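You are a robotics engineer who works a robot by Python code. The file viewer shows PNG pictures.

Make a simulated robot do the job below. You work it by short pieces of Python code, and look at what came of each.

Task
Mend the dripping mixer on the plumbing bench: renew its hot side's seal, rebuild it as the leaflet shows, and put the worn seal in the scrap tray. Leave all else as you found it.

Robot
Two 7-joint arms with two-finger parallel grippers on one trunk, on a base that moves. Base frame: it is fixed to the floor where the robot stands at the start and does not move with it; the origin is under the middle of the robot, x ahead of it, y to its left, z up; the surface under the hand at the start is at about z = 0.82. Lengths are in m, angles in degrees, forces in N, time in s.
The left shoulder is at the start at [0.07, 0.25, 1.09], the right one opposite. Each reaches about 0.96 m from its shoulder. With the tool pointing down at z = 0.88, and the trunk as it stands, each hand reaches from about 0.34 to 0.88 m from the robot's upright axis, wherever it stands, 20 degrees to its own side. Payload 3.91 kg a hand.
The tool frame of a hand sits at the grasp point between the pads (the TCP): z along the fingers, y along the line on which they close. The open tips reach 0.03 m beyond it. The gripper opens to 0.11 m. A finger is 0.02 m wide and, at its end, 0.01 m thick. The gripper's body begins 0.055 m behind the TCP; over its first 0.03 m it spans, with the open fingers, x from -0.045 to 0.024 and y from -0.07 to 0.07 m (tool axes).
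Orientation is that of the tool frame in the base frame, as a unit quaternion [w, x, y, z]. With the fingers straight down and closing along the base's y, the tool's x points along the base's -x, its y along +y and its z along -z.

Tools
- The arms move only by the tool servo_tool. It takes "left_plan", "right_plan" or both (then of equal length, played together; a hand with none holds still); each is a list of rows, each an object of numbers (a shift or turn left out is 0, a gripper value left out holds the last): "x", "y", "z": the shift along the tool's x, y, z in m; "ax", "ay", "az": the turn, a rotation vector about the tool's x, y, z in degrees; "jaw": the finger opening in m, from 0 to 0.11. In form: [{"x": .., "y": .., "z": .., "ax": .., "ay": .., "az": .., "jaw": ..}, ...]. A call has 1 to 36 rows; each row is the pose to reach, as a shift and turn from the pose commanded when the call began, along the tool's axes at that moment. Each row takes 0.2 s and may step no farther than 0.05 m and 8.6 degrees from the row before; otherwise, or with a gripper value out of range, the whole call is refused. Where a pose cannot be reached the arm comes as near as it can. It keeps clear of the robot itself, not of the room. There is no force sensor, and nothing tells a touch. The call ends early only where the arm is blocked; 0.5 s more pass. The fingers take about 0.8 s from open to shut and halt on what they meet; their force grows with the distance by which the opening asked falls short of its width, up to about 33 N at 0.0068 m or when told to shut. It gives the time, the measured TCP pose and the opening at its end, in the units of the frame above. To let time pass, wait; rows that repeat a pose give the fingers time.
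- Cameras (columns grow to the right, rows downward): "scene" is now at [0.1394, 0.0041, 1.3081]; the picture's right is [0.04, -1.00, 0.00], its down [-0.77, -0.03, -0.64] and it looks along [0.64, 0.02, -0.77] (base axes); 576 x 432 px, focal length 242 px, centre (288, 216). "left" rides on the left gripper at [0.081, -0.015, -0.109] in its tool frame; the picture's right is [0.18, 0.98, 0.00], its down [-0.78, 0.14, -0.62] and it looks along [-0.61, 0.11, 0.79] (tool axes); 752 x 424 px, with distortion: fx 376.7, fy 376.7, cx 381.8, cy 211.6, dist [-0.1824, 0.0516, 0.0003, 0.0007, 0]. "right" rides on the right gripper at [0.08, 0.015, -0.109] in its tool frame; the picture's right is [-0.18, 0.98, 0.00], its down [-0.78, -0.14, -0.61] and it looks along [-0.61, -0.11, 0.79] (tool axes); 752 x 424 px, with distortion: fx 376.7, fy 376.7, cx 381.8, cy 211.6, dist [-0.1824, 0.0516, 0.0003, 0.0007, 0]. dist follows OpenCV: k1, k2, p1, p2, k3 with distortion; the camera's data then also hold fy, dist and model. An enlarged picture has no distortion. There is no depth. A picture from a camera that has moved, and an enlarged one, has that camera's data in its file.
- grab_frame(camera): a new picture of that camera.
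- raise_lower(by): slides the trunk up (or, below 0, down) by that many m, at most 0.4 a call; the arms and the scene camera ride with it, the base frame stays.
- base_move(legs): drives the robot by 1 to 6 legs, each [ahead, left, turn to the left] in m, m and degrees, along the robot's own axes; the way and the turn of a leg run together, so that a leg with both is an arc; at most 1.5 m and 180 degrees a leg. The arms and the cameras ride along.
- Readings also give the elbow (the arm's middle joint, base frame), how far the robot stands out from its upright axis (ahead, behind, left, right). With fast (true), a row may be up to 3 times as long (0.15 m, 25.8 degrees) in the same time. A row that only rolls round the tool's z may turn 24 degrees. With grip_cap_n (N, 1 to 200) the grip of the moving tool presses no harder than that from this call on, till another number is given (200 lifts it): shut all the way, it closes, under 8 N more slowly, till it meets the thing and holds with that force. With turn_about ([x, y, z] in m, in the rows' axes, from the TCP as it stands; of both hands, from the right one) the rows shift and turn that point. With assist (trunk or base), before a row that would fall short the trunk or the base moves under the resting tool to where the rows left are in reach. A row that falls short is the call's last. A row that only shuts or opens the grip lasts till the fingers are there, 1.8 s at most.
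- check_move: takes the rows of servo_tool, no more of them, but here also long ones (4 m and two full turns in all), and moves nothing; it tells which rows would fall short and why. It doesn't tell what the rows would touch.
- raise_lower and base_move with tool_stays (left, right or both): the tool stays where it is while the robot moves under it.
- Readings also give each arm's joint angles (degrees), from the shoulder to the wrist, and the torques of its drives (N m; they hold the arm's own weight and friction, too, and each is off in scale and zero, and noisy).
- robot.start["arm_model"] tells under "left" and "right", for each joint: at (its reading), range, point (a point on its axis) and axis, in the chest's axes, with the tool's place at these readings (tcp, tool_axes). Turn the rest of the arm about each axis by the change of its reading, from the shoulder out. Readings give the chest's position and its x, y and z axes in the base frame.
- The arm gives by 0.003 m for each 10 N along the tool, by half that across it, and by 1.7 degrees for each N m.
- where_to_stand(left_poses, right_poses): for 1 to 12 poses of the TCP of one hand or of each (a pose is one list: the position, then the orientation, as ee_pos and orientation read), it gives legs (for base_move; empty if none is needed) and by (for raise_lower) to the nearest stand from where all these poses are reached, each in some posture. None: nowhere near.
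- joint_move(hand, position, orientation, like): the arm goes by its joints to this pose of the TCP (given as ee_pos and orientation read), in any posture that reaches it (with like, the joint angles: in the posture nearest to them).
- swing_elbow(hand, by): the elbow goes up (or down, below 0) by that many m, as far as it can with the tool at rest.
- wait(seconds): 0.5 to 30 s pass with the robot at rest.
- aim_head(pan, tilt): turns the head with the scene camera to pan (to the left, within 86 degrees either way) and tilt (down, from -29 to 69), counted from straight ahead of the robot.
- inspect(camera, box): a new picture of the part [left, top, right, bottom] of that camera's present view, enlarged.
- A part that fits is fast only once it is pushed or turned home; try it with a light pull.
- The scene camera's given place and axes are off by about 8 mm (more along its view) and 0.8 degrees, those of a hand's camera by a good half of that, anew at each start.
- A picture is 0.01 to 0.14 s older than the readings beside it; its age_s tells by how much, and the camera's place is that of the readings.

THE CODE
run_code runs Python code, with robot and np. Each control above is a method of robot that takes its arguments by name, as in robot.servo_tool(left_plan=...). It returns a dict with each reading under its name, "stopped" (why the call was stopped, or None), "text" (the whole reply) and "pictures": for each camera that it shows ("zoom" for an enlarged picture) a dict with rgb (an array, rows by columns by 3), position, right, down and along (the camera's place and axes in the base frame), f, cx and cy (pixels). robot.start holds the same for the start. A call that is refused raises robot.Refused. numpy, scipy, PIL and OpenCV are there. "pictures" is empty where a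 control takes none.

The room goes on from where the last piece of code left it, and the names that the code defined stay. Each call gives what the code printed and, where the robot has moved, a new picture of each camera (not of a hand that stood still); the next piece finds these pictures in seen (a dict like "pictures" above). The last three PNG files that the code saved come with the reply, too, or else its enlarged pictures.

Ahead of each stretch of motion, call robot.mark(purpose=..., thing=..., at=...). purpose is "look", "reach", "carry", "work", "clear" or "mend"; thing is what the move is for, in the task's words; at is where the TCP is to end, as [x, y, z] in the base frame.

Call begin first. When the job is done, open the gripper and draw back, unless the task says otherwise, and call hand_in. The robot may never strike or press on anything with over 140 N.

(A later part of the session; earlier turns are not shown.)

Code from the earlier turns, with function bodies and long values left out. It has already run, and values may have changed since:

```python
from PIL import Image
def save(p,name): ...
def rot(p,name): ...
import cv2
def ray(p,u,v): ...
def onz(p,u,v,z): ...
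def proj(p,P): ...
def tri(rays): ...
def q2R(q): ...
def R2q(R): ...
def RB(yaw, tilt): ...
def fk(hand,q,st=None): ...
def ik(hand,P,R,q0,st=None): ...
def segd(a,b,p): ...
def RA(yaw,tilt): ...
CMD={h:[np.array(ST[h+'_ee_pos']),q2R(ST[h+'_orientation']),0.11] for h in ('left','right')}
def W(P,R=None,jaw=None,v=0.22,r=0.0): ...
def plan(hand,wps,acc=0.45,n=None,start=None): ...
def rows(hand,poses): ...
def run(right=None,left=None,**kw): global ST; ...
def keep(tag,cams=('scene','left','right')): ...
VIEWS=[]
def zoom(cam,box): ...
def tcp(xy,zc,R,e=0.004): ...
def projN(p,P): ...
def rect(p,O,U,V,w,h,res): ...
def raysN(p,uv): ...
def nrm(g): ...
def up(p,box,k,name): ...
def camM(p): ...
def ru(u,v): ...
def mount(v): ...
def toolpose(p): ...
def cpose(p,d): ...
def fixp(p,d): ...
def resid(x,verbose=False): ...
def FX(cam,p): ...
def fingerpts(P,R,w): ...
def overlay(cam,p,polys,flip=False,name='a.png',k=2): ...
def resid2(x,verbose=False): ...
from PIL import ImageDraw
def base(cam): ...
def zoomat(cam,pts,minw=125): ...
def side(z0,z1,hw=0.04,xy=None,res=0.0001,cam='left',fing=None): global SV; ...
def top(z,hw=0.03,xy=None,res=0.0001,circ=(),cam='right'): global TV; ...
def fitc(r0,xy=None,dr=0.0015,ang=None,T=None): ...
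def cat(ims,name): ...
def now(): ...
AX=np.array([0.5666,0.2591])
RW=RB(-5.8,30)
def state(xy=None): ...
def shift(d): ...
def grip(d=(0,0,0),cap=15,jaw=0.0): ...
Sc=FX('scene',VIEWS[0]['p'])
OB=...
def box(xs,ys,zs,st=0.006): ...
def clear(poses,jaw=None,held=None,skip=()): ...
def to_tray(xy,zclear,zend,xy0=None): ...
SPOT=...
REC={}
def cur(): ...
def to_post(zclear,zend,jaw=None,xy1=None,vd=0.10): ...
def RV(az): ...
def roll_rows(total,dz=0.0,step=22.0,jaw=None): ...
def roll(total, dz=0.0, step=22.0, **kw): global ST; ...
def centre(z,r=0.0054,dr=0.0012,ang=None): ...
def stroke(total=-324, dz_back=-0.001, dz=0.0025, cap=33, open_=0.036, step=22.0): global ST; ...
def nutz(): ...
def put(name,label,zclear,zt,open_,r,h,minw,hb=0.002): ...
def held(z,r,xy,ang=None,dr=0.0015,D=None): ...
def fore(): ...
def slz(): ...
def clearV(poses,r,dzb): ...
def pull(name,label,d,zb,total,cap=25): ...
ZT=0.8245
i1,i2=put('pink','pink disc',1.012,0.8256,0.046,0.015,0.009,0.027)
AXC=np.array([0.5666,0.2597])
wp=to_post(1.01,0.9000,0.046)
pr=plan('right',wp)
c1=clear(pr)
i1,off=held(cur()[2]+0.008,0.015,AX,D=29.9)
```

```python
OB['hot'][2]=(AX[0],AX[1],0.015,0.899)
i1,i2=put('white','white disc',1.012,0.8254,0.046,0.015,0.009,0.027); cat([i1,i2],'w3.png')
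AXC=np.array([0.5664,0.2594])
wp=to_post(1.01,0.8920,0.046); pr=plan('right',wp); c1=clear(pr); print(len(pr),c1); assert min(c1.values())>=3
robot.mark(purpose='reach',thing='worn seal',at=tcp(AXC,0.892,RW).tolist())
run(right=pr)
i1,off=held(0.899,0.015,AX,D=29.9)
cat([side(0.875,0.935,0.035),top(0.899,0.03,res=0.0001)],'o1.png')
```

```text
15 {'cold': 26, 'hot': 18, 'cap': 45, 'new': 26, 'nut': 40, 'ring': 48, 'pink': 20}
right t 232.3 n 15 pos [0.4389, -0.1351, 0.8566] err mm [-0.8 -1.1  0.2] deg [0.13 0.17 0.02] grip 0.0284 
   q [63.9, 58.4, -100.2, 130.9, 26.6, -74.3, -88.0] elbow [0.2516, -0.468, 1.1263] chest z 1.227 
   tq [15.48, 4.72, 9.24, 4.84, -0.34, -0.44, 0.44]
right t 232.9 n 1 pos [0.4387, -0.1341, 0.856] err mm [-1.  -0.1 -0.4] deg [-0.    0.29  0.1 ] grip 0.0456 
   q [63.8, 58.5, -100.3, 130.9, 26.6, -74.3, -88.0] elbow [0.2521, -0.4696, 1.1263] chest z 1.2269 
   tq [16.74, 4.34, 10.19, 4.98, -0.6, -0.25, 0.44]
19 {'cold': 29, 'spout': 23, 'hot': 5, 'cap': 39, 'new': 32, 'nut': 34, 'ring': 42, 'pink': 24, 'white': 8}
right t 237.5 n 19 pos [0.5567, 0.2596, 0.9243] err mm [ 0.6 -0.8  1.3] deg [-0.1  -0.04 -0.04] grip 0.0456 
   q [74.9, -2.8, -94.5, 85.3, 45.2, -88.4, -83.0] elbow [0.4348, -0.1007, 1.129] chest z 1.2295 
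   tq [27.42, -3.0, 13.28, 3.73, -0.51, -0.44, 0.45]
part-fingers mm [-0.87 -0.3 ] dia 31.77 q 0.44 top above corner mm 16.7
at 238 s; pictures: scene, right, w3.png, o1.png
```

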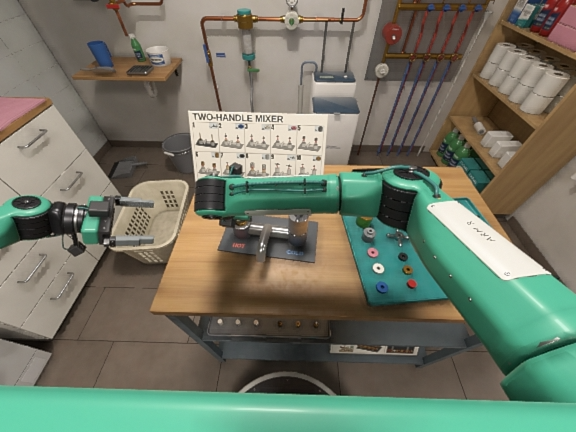

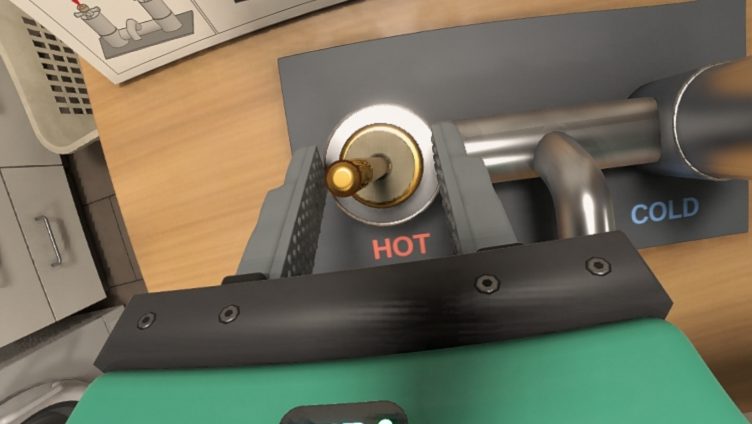

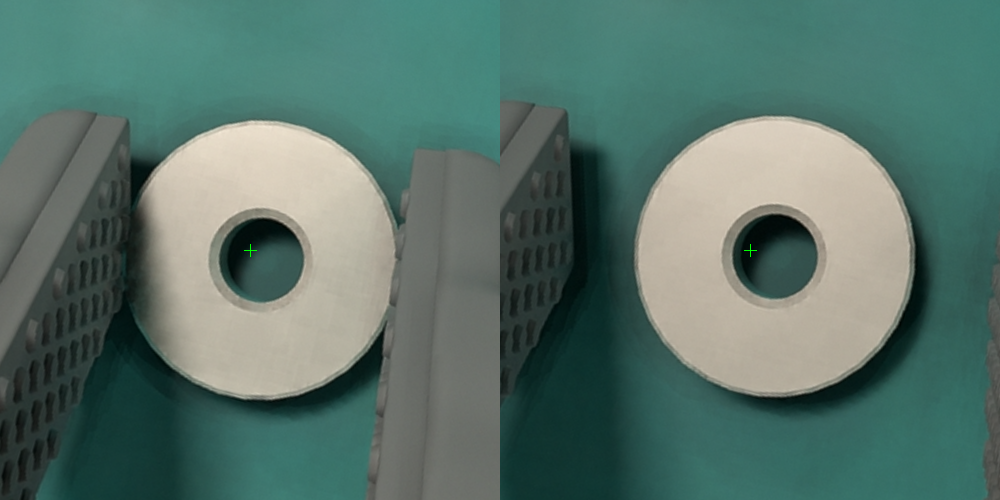

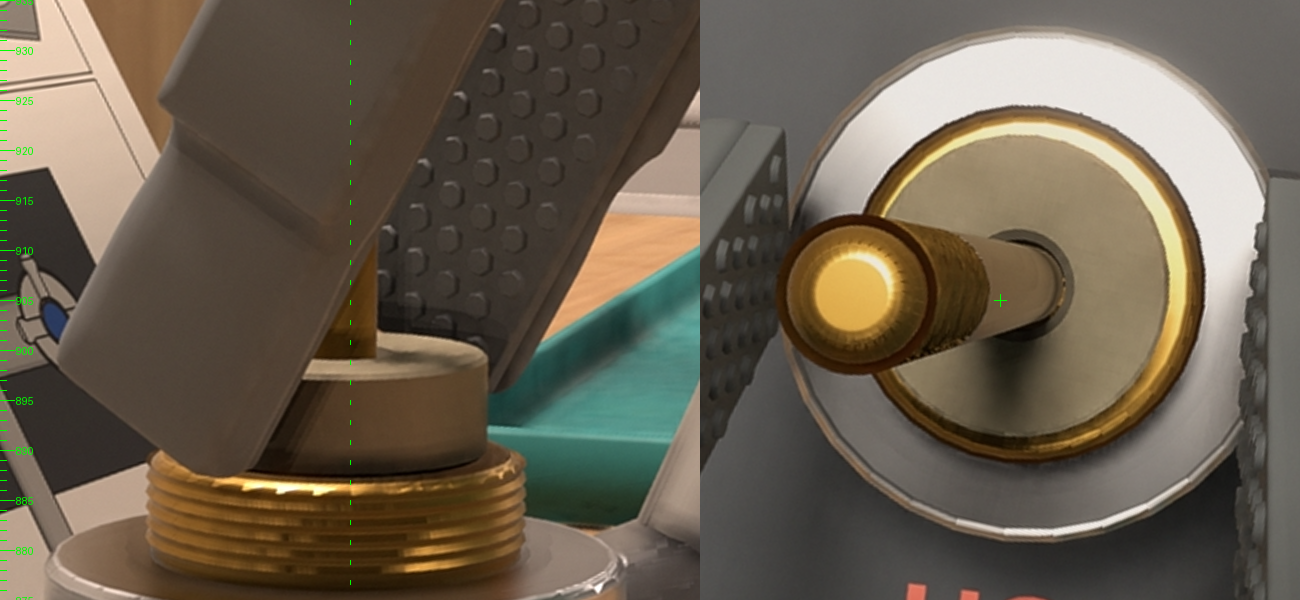

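```python
ok=pull('old','worn seal',[-0.0002,-0.0004,0],0.8901,0.099,cap=20)
i1,off=held(cur()[2]+0.008,0.015,AX,D=29.9)
cat([side(0.955,1.005,0.035),side(0.865,0.935,0.035)],'o2.png')
# the scrap tray, from the two earlier views
R2=FX('right',VIEWS[2]['p']); 
for (a,b) in (((261,152),(352,168)),((356,122),(356,184))): pass
for z in (0.84,):
    print([onz(R2,u,v,z).round(3) for u,v in ((259,151),(352,120),(374,184),(287,205))])
    print([onz(Sc,u,v,z).round(3) for u,v in ((352,167),(387,165.5),(395,182),(356,184))])
save(zoom('scene',[330,140,426,212]),'o3.png')
```

```text
right t 238.6 n 2 pos [0.5567, 0.2587, 0.9244] err mm [ 0.8 -1.3  1.4] deg [-0.33  0.3   0.01] grip 0.0292 
   q [75.0, -2.7, -94.5, 85.4, 45.4, -88.5, -83.2] elbow [0.4375, -0.1, 1.1278] chest z 1.2295 
   tq [26.17, -3.59, 13.08, 3.34, -0.53, -0.49, 0.45]
[0.5662 0.259  0.892 ]
right t 239.1 n 1 pos [0.5555, 0.259, 0.928] err mm [-0.4 -1.   1. ] deg [-0.33  0.3   0.01] grip 0.0292 
   q [75.2, -2.7, -94.2, 85.6, 45.7, -88.8, -83.3] elbow [0.4347, -0.1014, 1.1317] chest z 1.2295 
   tq [26.33, -2.79, 13.12, 3.51, -0.66, -0.41, 0.43]
right t 241.7 n 11 pos [0.5566, 0.2587, 1.0221] err mm [ 0.7 -1.3  0.1] deg [-0.33  0.3   0.01] grip 0.0292 
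   q [81.9, -2.4, -87.6, 88.9, 51.9, -95.7, -85.4] elbow [0.445, -0.1051, 1.175] chest z 1.2295 
   tq [27.51, -2.41, 13.45, 3.24, -0.59, -0.35, 0.46]
part-fingers mm [-0.34  0.48] dia 31.85 q 0.48 top above corner mm 17.4
[array([ 0.782, -0.262,  0.84 ]), array([ 0.763, -0.127,  0.84 ]), array([ 0.865, -0.119,  0.84 ]), array([ 0.877, -0.255,  0.84 ])]
[array([ 0.864, -0.121,  0.84 ]), array([ 0.877, -0.258,  0.84 ]), array([ 0.783, -0.264,  0.84 ]), array([ 0.769, -0.122,  0.84 ])]
at 242 s; pictures: scene, right, o2.png, o3.png
```

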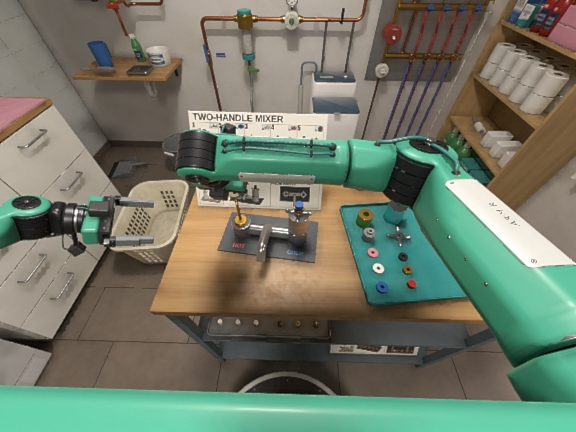

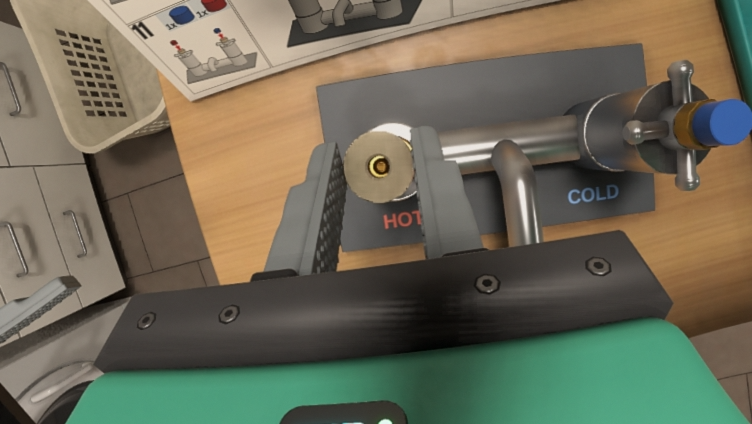

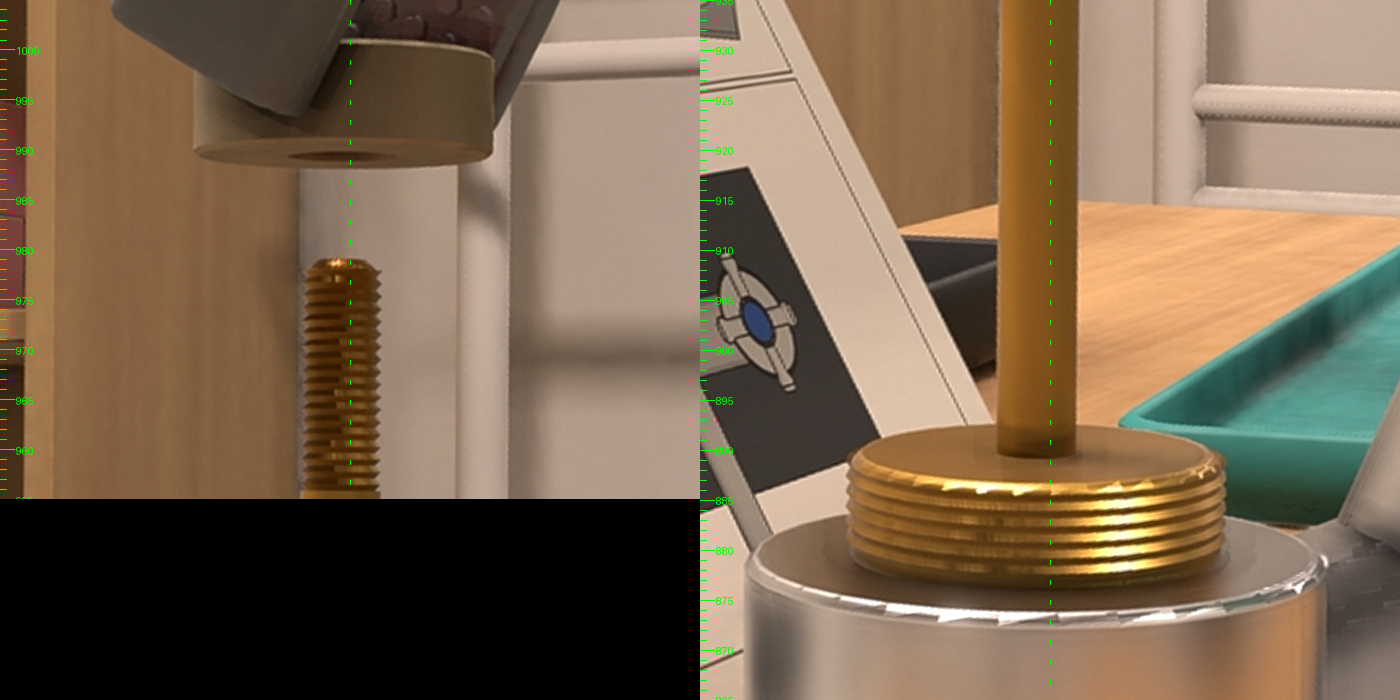

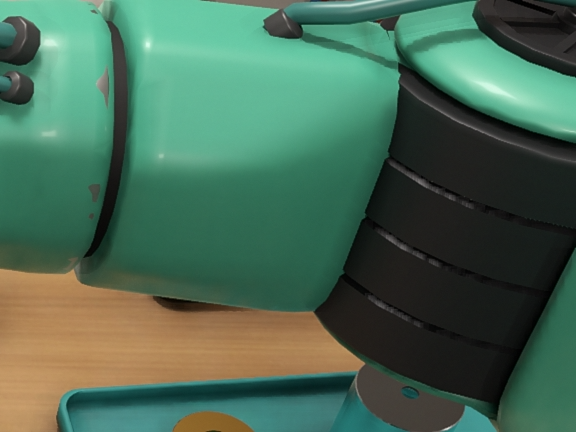

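```python
OB['hot']=[(AX[0],AX[1],0.029,0.878),(AX[0],AX[1],0.019,0.8895),(AX[0],AX[1],0.004,0.9785)]
OB['leaf']=[(0.672+t*0.19,y,0.008,0.82+t*0.26) for t in np.linspace(0,1,8) for y in (0.03,0.06,0.1,0.15,0.2,0.25,0.3)]
cs=np.array([(0.783,-0.263),(0.766,-0.124),(0.865,-0.12),(0.877,-0.256)])
OB['scrap']=[(*(cs[i]*(1-t)+cs[(i+1)%4]*t),0.004,0.843) for i in range(4) for t in np.linspace(0,1,10)]
SC=np.array([0.817,-0.192]); c=cur()
wp=[W(tcp(c[:2],1.012,RW),RW,v=0.10,r=0.012),W(tcp((0.635,0.01),1.012,RW),v=0.24,r=0.07),W(tcp(SC,0.925,RW),v=0.24,r=0.05),W(tcp(SC,0.8272,RW),v=0.10)]
pr=plan('right',wp); c1=clear(pr,0.03,(0.015,0.002)); print(len(pr),c1); ck=robot.check_move(right_plan=rows('right',pr))['text']; print(ck)
assert 'every row' in ck and min(c1.values())>=10
robot.mark(purpose='carry',thing='worn seal to the scrap tray',at=tcp(SC,0.8272,RW).tolist())
r=run(right=pr)
```

```text
19 {'cold': 38, 'hot': 19, 'scrap': 17}
every row is in reach
right t 245.9 n 19 pos [0.8069, -0.1919, 0.8582] err mm [ 0.2 -0.9  0. ] deg [-0.33  0.3   0.01] grip 0.0292 
   q [71.1, 31.7, -86.5, 58.7, 58.8, -52.4, -137.1] elbow [0.3847, -0.3366, 1.1178] chest z 1.2301 
   tq [30.83, 2.43, 11.65, 3.27, -0.3, 0.11, 0.41]
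at 246 s; pictures: scene, right
```

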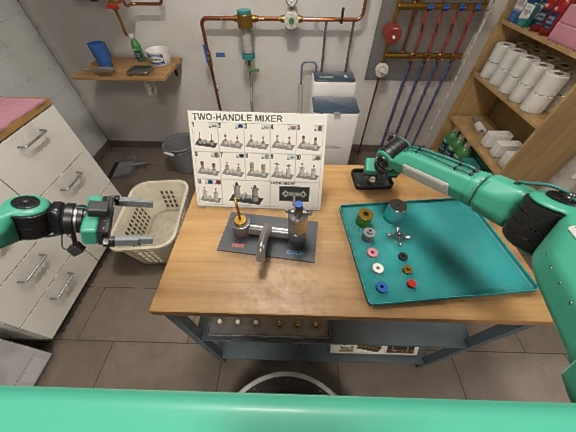

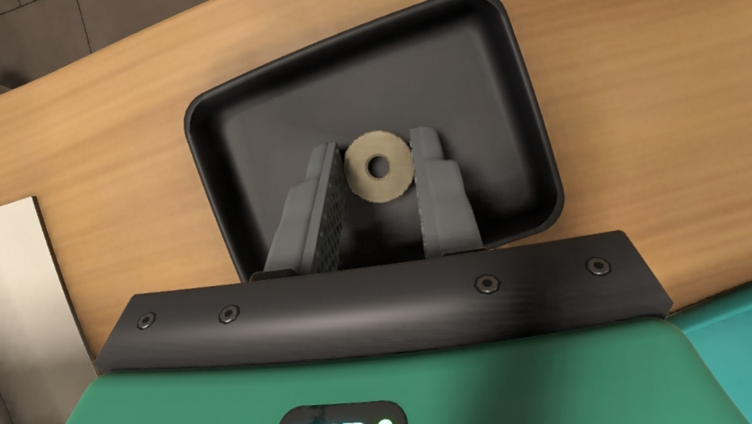

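```python
robot.mark(purpose='clear',thing='worn seal',at=tcp(SC,0.88,RW).tolist())
P,R,j=CMD['right']; run(right=[(P,R,0.044)])
v=[v for v in VIEWS if v['tag']=='tray1' and v['cam']=='right'][0]; p=FX('right',v['p'])
im=Image.fromarray(rect(p,[0.44,-0.07,0.833],[0,-1,0],[-1,0,0],500,450,0.0002)); D=ImageDraw.Draw(im)
f=np.array([np.cos(np.radians(-5.8)),np.sin(np.radians(-5.8))]); l=np.array([-f[1],f[0]])
for sgn in (1,-1):
    pts=[np.array([0.394,-0.135])+a*f+sgn*b*l for a,b in ((0.013,0.022),(0.013,0.033),(-0.012,0.033),(-0.012,0.022),(0.013,0.022))]
    D.line([((-0.07-q[1])/0.0002,(0.44-q[0])/0.0002) for q in pts],fill=(255,255,0))
cat([im,top(0.834,0.03,xy=SC,res=0.00014)],'n0.png')
```

```text
right t 246.5 n 1 pos [0.8067, -0.1943, 0.8582] err mm [-0.  -3.3  0. ] deg [0.25 0.27 0.05] grip 0.0441 
   q [71.0, 31.7, -86.3, 58.5, 59.3, -52.2, -137.5] elbow [0.3825, -0.3332, 1.1161] chest z 1.2301 
   tq [31.03, 2.45, 11.66, 3.22, -0.29, 0.08, 0.47]
at 247 s; pictures: scene, right, n0.png
```

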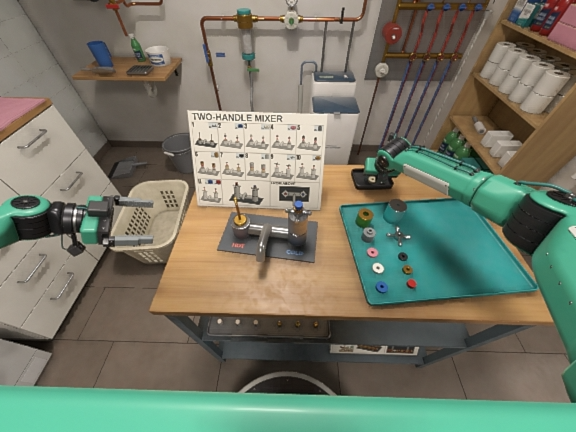

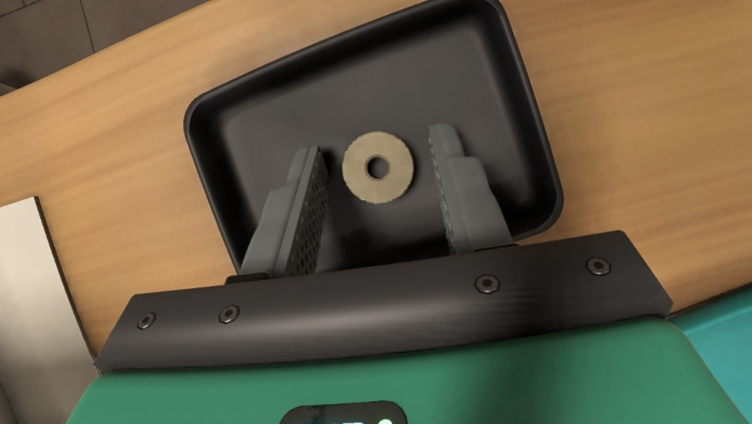

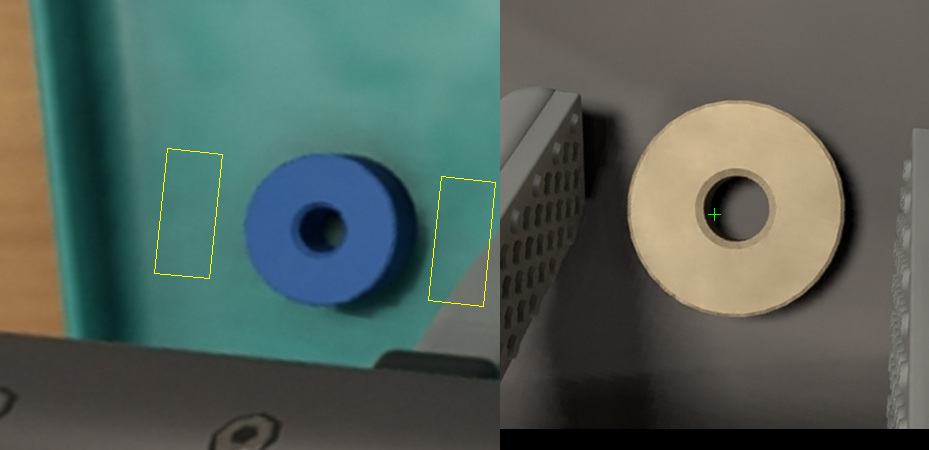

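```python
SPOT['new']=(0.3937,-0.1337); xy=np.array(SPOT['new']); OB['old']=[(*SC,0.015,0.835)]
wp=[W(tcp(SC,0.925,RW),RW,v=0.14,r=0.03),W(tcp((0.5,-0.145),0.925,RW),jaw=0.046,v=0.24,r=0.07),W(tcp(xy,0.875,RW),v=0.24,r=0.03),W(tcp(xy,0.8265,RW),v=0.09)]
pr=plan('right',wp); c1=clear(pr); print(len(pr),c1); ck=robot.check_move(right_plan=rows('right',pr))['text']; print(ck)
assert 'every row' in ck and min(c1.values())>=5
robot.mark(purpose='reach',thing='new seal',at=tcp(xy,0.8265,RW).tolist())
r=run(right=pr)
i1,off=held(0.8345,0.015,xy,D=29.9); print(fitc(0.0056,dr=0.0006,xy=fitc(0.015)[0]))
cat([side(0.815,0.865,0.03,xy=xy),i1],'n1.png')
```

```text
17 {'cap': 36, 'new': 7, 'shroud': 39, 'white': 32, 'scrap': 16, 'old': 7}
every row is in reach
right t 250.9 n 17 pos [0.3834, -0.1325, 0.8582] err mm [-0.   0.2  0.7] deg [-0.09  0.18 -0.04] grip 0.0459 
   q [56.1, 60.6, -98.4, 137.9, 19.4, -79.4, -85.3] elbow [0.2272, -0.4814, 1.1075] chest z 1.2311 
   tq [14.06, 5.33, 8.52, 5.71, -0.68, -0.51, 0.46]
part-fingers mm [ 0.93 -0.65] dia 29.64 q 0.68 top above corner mm 6.6
(array([ 0.3944, -0.1347]), 11.26, 1.0)
at 251 s; pictures: scene, right, n1.png
```

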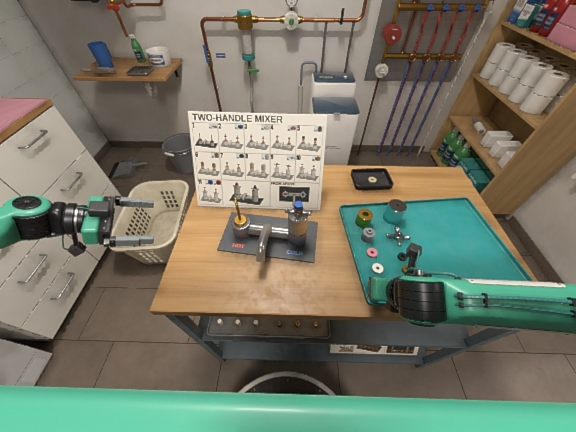

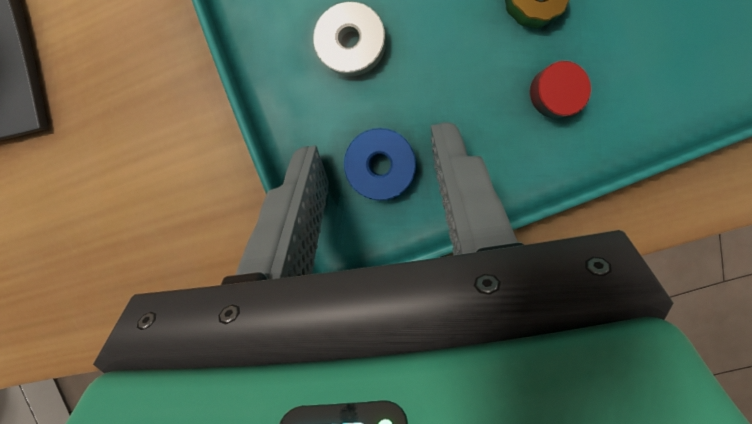

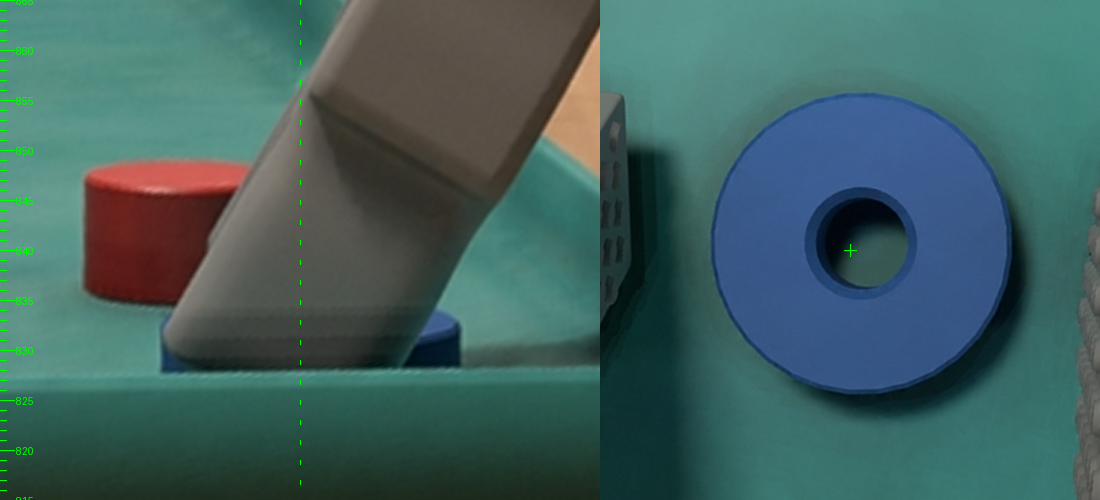

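```python
def to_stem(zclear,zend,xy1):
    c=cur(); xy=c[:2]; t=(xy1[1]-0.02)/(xy1[1]-xy[1]); mid=xy1+t*(xy-xy1)
    return [W(tcp(xy,c[2]+0.06,RW),RW,v=0.12,r=0.03),W(tcp(mid,zclear,RW),v=0.24,r=0.06),W(tcp(xy1,zclear,RW),v=0.22,r=0.014),W(tcp(xy1,zend,RW),v=0.06)]
def sidecen(z0,z1,half,sv=None,c0=None):
    # centre (mm along U) and width of a silhouette between heights z0..z1 in the last side view
    sv=sv or SV; res=sv['res']; g=sv['raw'].astype(np.float32); y0=int((sv['O'][2]-z1)/res);y1=int((sv['O'][2]-z0)/res)
    row=cv2.GaussianBlur(g[y0:y1].mean(0)[None],(0,0),1.0)[0]; e=np.r_[0,0,np.linalg.norm(row[4:]-row[:-4],axis=1),0,0]; w=len(e); h=half/res
    best=None
    for c in np.arange(w/2-45,w/2+45,0.5):
        for hh in np.arange(h-4,h+4.1,0.5):
            s=np.sqrt(np.interp(c-hh,np.arange(w),e)*np.interp(c+hh,np.arange(w),e))
            if best is None or s>best[0]: best=(s,c,hh)
    return round((best[1]-w/2)*res*1000,2),round(2*best[2]*res*1000,2)
def lineup(ztop,r,zb,name,ang=None,stem=True):
    s=side(0.955,1.005,r+0.02); a=sidecen(0.966,0.976,0.0037); b=sidecen(zb+0.003,zb+0.005,r); print('side: stem',a,'part',b,'part-stem along U mm',round(b[0]-a[0],2),'U',SV['U'][:2])
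    t1=top(ztop,max(0.02,r+0.005)); c,d,q=fitc(r,dr=0.003,ang=ang); print('part',c,d,q)
    out=[s]
    if stem:
        t2=top(0.9783,0.008,xy=c,res=0.000032); c2,d2,q2=fitc(0.0028,dr=0.0009); c3,d3,q3=fitc(0.0039,dr=0.0004,xy=c2); print('stem',c2,d2,q2,c3,d3,q3,'stem-part mm',((c2-c)*1000).round(2),((c3-c)*1000).round(2)); out.append(t2)
    cat(out+[t1],name)
robot.mark(purpose='carry',thing='new seal onto the stem',at=tcp(AXC,0.891,RW).tolist())
grip([0.0008,-0.0006,-0.0003],cap=20); print(cur())
AXC=np.array([0.5664,0.2594]); del OB['new']
pr=plan('right',to_stem(1.012,0.9865,AXC)); c1=clear(pr,0.03,(0.015,0.002)); print(len(pr),c1); assert min(c1.values())>=8
r=run(right=pr)
lineup(0.9945,0.015,0.9845,'n2.png')
```

```text
right t 252.0 n 2 pos [0.384, -0.1326, 0.8572] err mm [-0.2  0.7  0. ] deg [-0.19  0.29 -0.07] grip 0.0287 
   q [56.1, 60.6, -98.3, 137.7, 19.7, -79.3, -85.5] elbow [0.2272, -0.4814, 1.1075] chest z 1.2311 
   tq [13.9, 5.2, 8.54, 6.08, -0.65, -0.47, 0.52]
[ 0.3945 -0.1343  0.8262]
17 {'cold': 33, 'hot': 14, 'cap': 44, 'white': 26}
right t 256.4 n 17 pos [0.5558, 0.2592, 1.0172] err mm [-0.3 -1.2 -0.3] deg [ 0.19  0.16 -0.2 ] grip 0.0287 
   q [81.5, -2.3, -87.6, 89.1, 51.4, -95.4, -85.1] elbow [0.4452, -0.104, 1.1726] chest z 1.228 
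   tq [27.32, -1.72, 13.74, 3.35, -0.55, -0.37, 0.39]
side: stem (np.float64(-0.75), np.float64(7.1)) part (np.float64(-0.5), np.float64(30.2)) part-stem along U mm 0.25 U [-0.9279 -0.3729]
part [0.5664 0.2576] 30.41 0.71
stem [0.5665 0.2577] 6.87 0.83 [0.5665 0.2577] 7.99 0.69 stem-part mm [0.13 0.09] [0.12 0.09]
at 256 s; pictures: scene, right, n2.png
```

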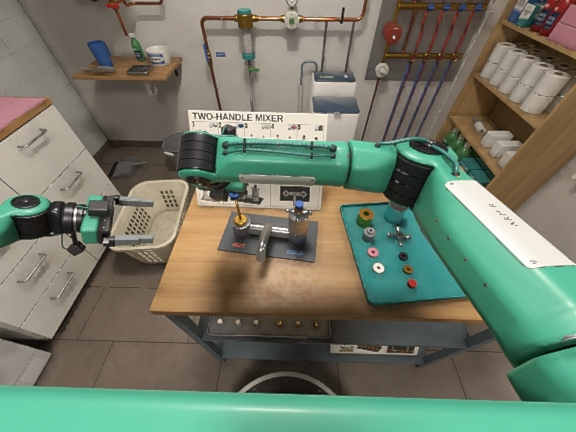

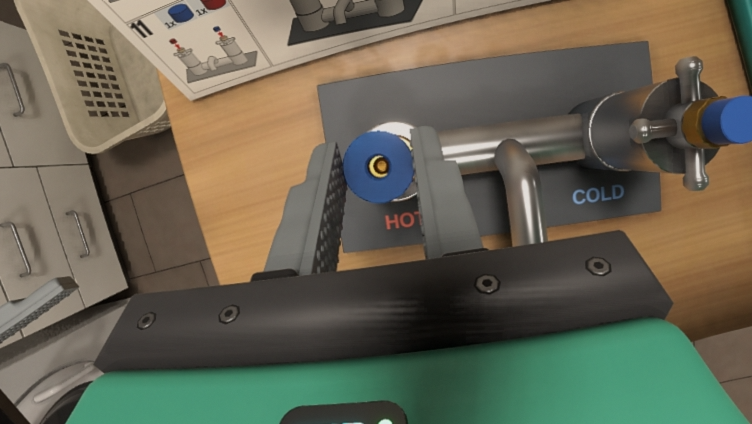

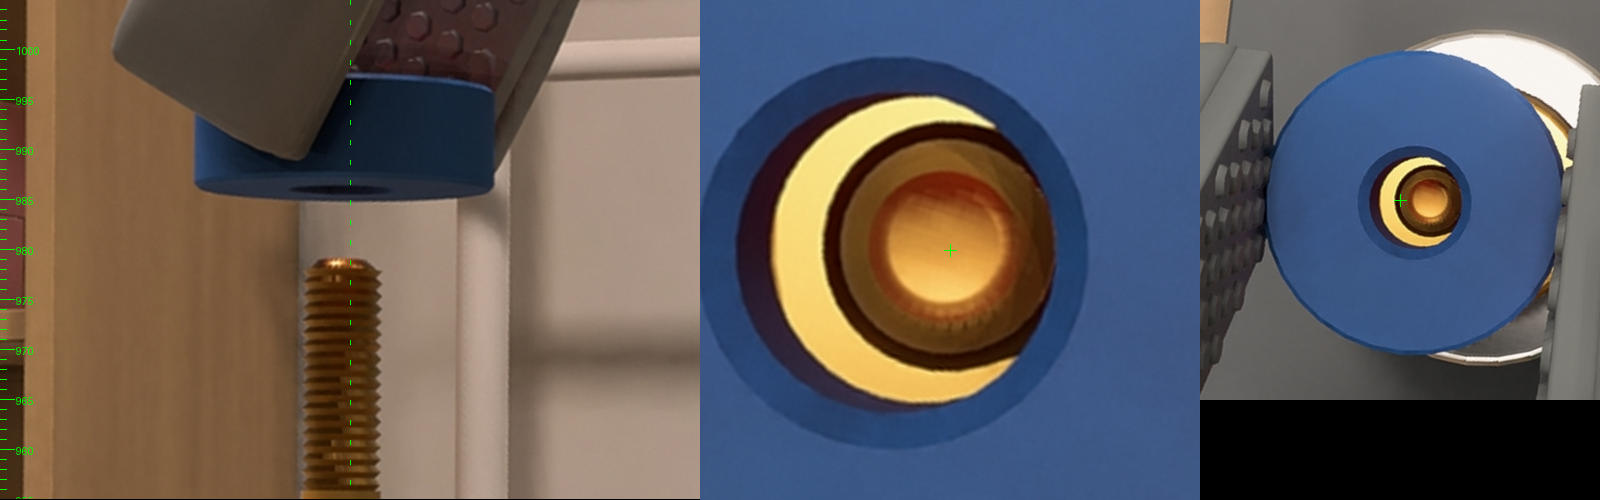

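```python
def down(d,zend,v=0.06):
    c=cur(); xy=c[:2]+np.array(d,float)
    wp=[W(tcp(xy,c[2]-0.003,RW),RW,v=0.025),W(tcp(xy,max(c[2]-0.016,zend+0.002),RW),v=0.025)]
    if c[2]-0.016>zend+0.01: wp.append(W(tcp(xy,zend+0.006,RW),v=v))
    wp.append(W(tcp(xy,zend,RW),v=0.025))
    return run(right=plan('right',wp))
down([0.0001,0.0001],0.8905)
cat([side(0.875,0.935,0.035),top(0.899,0.03,res=0.0001)],'n3.png')
```

```text
right t 259.1 n 12 pos [0.5561, 0.2598, 0.9219] err mm [-0.1 -0.7  0.4] deg [ 0.19  0.16 -0.2 ] grip 0.0287 
   q [74.5, -2.6, -93.9, 85.6, 44.7, -88.7, -83.2] elbow [0.4347, -0.1018, 1.12] chest z 1.228 
   tq [27.11, -3.63, 12.7, 3.94, -0.53, -0.27, 0.44]
at 259 s; pictures: scene, right, n3.png
```

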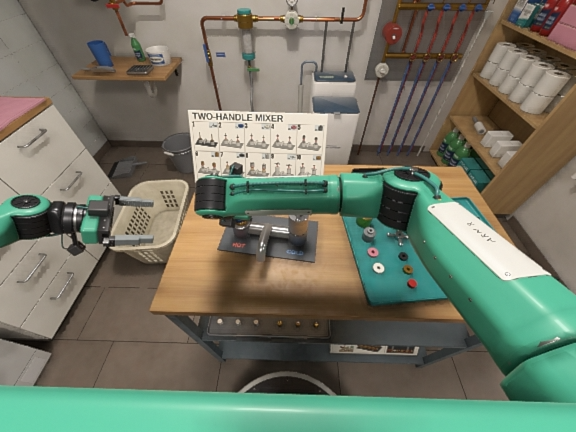

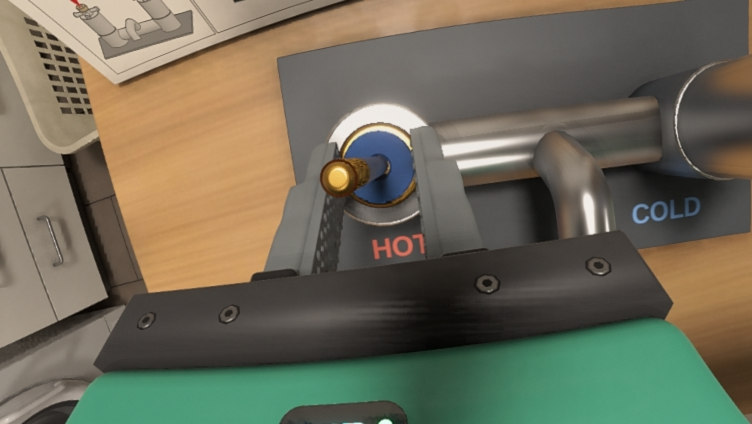

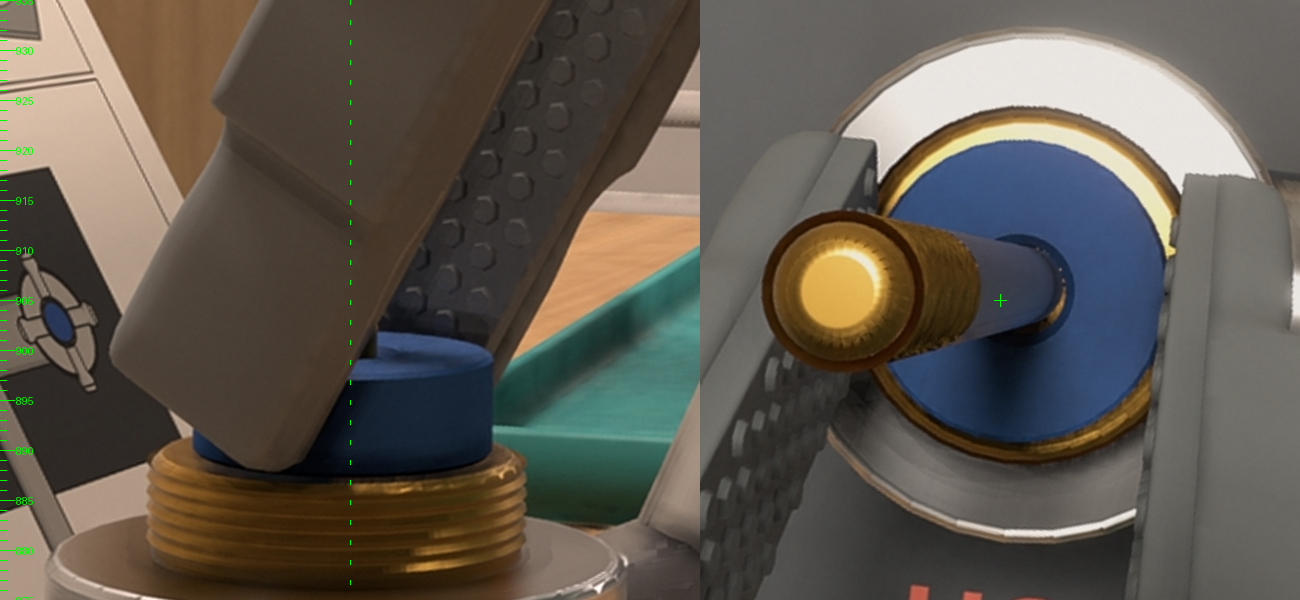

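```python
def letgo(label,open_,d=(0,0,0)):
    robot.mark(purpose='clear',thing=label,at=tcp(cur()[:2],1.008,RW).tolist())
    P,R,j=CMD['right']; ps=[]
    if np.linalg.norm(d)>0: P=P+np.array(d,float); ps.append((P,R,j))
    run(right=ps+[(P,R,open_)])
def goto_part(name,label,zt,open_):
    xy=np.array(SPOT[name]); c=cur(); t=(c[1]-0.02)/(c[1]-xy[1]); mid=c[:2]+t*(xy-c[:2])
    wp=[W(tcp(c[:2],1.012,RW),RW,v=0.14,r=0.018),W(tcp(mid,1.012,RW),jaw=open_,v=0.24,r=0.06),W(tcp(xy,zt+0.06,RW),v=0.24,r=0.03),W(tcp(xy,zt,RW),v=0.09)]
    pr=plan('right',wp); c1=clear(pr); print(len(pr),c1); assert min([v for k,v in c1.items() if k!='hot'])>=5
    robot.mark(purpose='reach',thing=label,at=tcp(xy,zt,RW).tolist())
    r=run(right=pr); assert not r['stopped']
def fetch(name,label,r,h,D,zt,open_,zabove,zclear,hb,cap=20,bias=(0.0002,0)):
    goto_part(name,label,zt,open_)
    im,off=held(ZT+h,r,SPOT[name],D=D,dr=0.0025); assert np.linalg.norm(off)<0.003
    robot.mark(purpose='carry',thing=label+' onto the stem',at=tcp(AXC,REC[name]['g'][2],RW).tolist())
    rr=grip([off[0]+bias[0],off[1]+bias[1],0],cap=cap); assert rr['right_grip_width']>2*r-0.004
    del OB[name]
    pr=plan('right',to_stem(zclear,zabove,AXC)); c1=clear(pr,2*r,(r,hb)); print(len(pr),c1); assert min(c1.values())>=6
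    rr=run(right=pr); assert rr['right_grip_width']>2*r-0.004
    return im
letgo('new seal',0.046,d=(0.0005,0.0002,0)); s0=side(0.875,0.935,0.035)
OB['hot']=[(AX[0],AX[1],0.029,0.878),(AX[0],AX[1],0.019,0.8895),(AX[0],AX[1],0.015,0.899),(AX[0],AX[1],0.004,0.9785)]
AXC=np.array([0.5666,0.2595])
im=fetch('white','white disc',0.015,0.009,29.9,0.8258,0.046,0.986,1.012,0.001)
lineup(0.9942,0.015,0.985,'w4.png'); cat([side(0.875,0.935,0.035),im],'w5.png')
```

```text
right t 259.8 n 2 pos [0.5566, 0.2597, 0.9218] err mm [-0.1 -1.   0.3] deg [ 0.08  0.17 -0.23] grip 0.0458 
   q [74.5, -2.6, -93.8, 85.4, 44.8, -88.6, -83.4] elbow [0.4328, -0.1059, 1.1224] chest z 1.2279 
   tq [27.06, -3.41, 12.69, 3.88, -0.68, -0.38, 0.46]
19 {'cold': 31, 'spout': 23, 'hot': 5, 'cap': 38, 'nut': 33, 'ring': 42, 'pink': 23, 'white': 8}
right t 264.2 n 19 pos [0.4394, -0.1355, 0.8561] err mm [-0.3 -1.5 -0.7] deg [ 0.19  0.16 -0.2 ] grip 0.0458 
   q [62.6, 58.4, -99.2, 130.7, 26.0, -74.5, -88.3] elbow [0.2493, -0.4715, 1.1242] chest z 1.23 
   tq [16.72, 4.58, 9.99, 5.28, -0.5, -0.25, 0.43]
part-fingers mm [-0.79 -0.48] dia 30.2 q 0.98 top above corner mm 9.5
right t 265.3 n 2 pos [0.4387, -0.136, 0.8567] err mm [-0.4 -1.6 -0.1] deg [ 0.03  0.28 -0.01] grip 0.0288 
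   q [62.7, 58.6, -99.1, 130.8, 26.3, -74.5, -88.5] elbow [0.2509, -0.4728, 1.1203] chest z 1.23 
   tq [17.22, 4.84, 10.59, 5.2, -0.5, -0.27, 0.43]
17 {'cold': 27, 'hot': 13, 'cap': 45, 'nut': 40, 'ring': 48, 'pink': 21}
right t 269.0 n 17 pos [0.5562, 0.26, 1.0186] err mm [-0.1 -0.5  1.6] deg [-0.11  0.29  0.07] grip 0.0283 
   q [81.0, -2.5, -87.5, 88.6, 51.2, -95.5, -85.5] elbow [0.445, -0.1028, 1.171] chest z 1.2318 
   tq [27.22, -2.36, 13.66, 3.26, -0.72, -0.24, 0.47]
side: stem (np.float64(-0.7), np.float64(7.0)) part (np.float64(-0.95), np.float64(30.1)) part-stem along U mm -0.25 U [-0.9278 -0.373 ]
part [0.5668 0.2589] 30.21 0.63
stem [0.5669 0.259 ] 7.14 0.47 [0.5666 0.259 ] 7.33 0.39 stem-part mm [0.17 0.09] [-0.14  0.15]
at 269 s; pictures: scene, right, w4.png, w5.png
```

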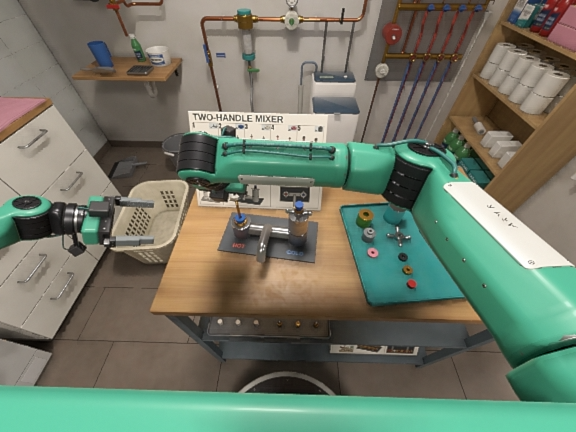

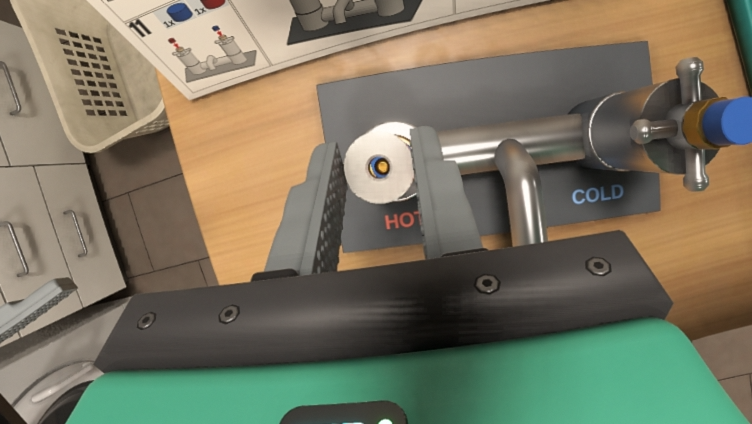

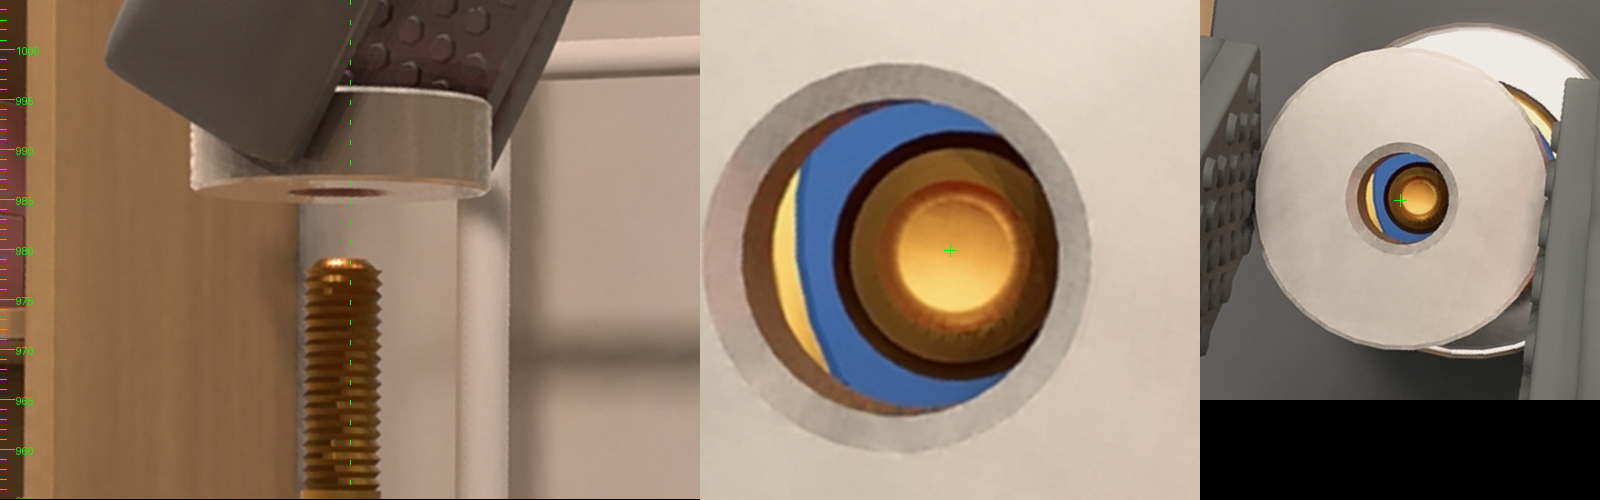

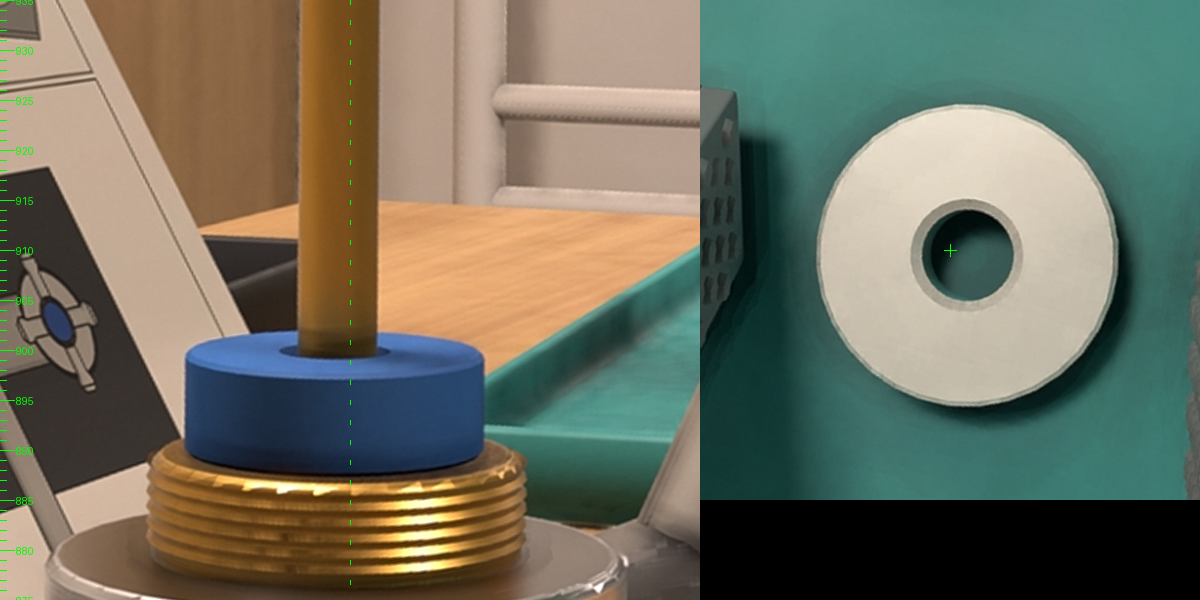

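```python
down([0.0,0.0001],0.9000)
cat([side(0.875,0.935,0.035),top(0.908,0.03,res=0.0001)],'w6.png')
```

```text
right t 271.5 n 11 pos [0.5563, 0.2609, 0.9317] err mm [-0.   0.3  0.7] deg [-0.    0.29  0.1 ] grip 0.0283 
   q [74.7, -2.7, -93.1, 85.6, 45.2, -89.5, -83.9] elbow [0.4361, -0.1031, 1.1277] chest z 1.2319 
   tq [26.1, -3.51, 12.91, 3.94, -0.69, -0.3, 0.46]
at 272 s; pictures: scene, right, w6.png
```

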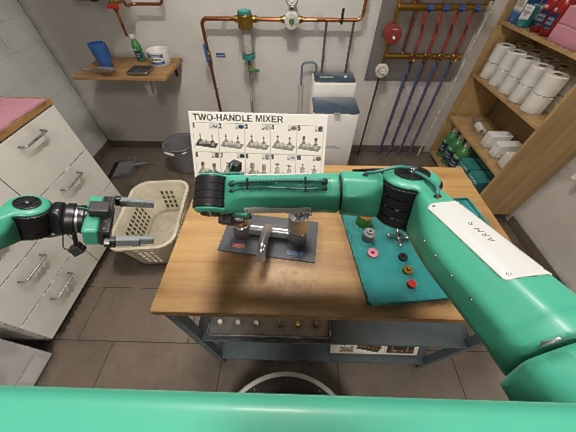

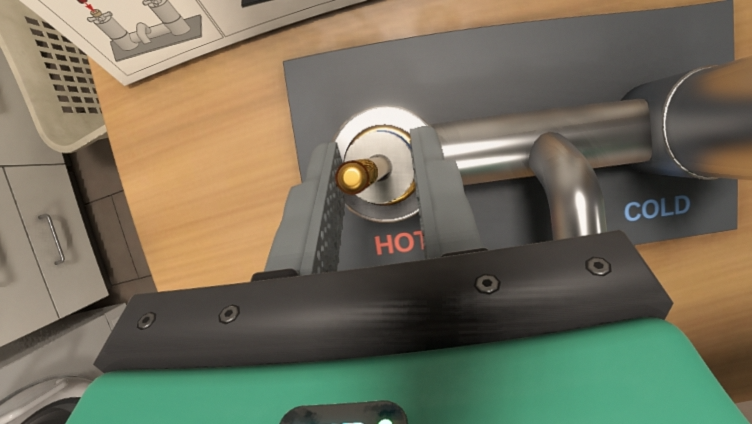

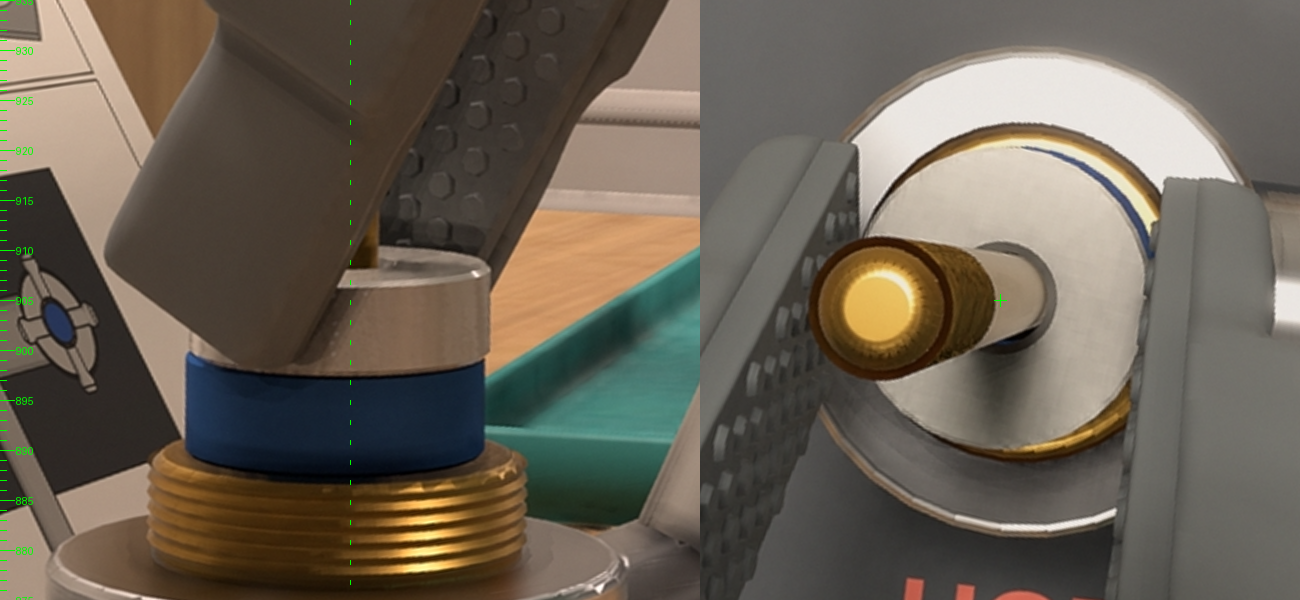

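```python
letgo('white disc',0.046)
OB['hot'][2]=(AX[0],AX[1],0.015,0.908)
AXC=np.array([0.5666,0.2594])
im=fetch('pink','pink disc',0.015,0.009,29.9,0.8260,0.046,0.986,1.012,0.001)
lineup(0.9942,0.015,0.985,'p4.png'); cat([side(0.875,0.935,0.035),im],'p5.png')
```

```text
right t 272.1 n 1 pos [0.5564, 0.2609, 0.9315] err mm [0.1 0.3 0.5] deg [-0.11  0.29  0.07] grip 0.0465 
   q [74.7, -2.7, -93.1, 85.6, 45.2, -89.5, -83.9] elbow [0.4361, -0.1031, 1.1277] chest z 1.2319 
   tq [26.69, -3.81, 13.01, 3.6, -0.57, -0.38, 0.45]
19 {'cold': 27, 'spout': 25, 'hot': 8, 'cap': 45, 'nut': 45, 'handle': 38, 'ring': 37, 'cart': 25, 'pink': 8}
right t 276.5 n 19 pos [0.4883, -0.1309, 0.857] err mm [-1.4 -1.9  0. ] deg [-0.11  0.29  0.07] grip 0.0465 
   q [63.9, 55.0, -96.2, 123.4, 30.8, -72.3, -92.8] elbow [0.2707, -0.4552, 1.1229] chest z 1.2319 
   tq [18.94, 3.56, 11.09, 4.89, -0.49, -0.26, 0.43]
part-fingers mm [ 0.13 -0.03] dia 29.88 q 0.73 top above corner mm 7.4
right t 278.3 n 2 pos [0.4888, -0.1306, 0.8575] err mm [-1.2 -1.6  0.5] deg [-0.12  0.07  0.07] grip 0.0287 
   q [64.0, 54.9, -96.2, 123.5, 30.7, -72.5, -92.7] elbow [0.271, -0.4542, 1.1211] chest z 1.2319 
   tq [17.75, 4.08, 10.7, 4.68, -0.41, -0.37, 0.48]
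16 {'cold': 27, 'hot': 14, 'cap': 48, 'handle': 44, 'ring': 45, 'cart': 22}
right t 282.5 n 16 pos [0.5565, 0.2604, 1.0162] err mm [ 0.2 -0.  -0.8] deg [ 0.16  0.06 -0.09] grip 0.0287 
   q [81.5, -2.2, -87.7, 89.1, 51.4, -95.3, -85.2] elbow [0.4442, -0.105, 1.173] chest z 1.2292 
   tq [27.49, -1.91, 13.88, 2.96, -0.53, -0.43, 0.43]
side: stem (np.float64(-0.75), np.float64(7.1)) part (np.float64(-0.45), np.float64(30.1)) part-stem along U mm 0.3 U [-0.9279 -0.3729]
part [0.5668 0.2569] 29.77 0.57
stem [0.5667 0.2568] 6.22 0.23 [0.5668 0.2567] 7.73 0.27 stem-part mm [-0.1 -0.1] [-0.07 -0.28]
at 283 s; pictures: scene, right, p4.png, p5.png
```

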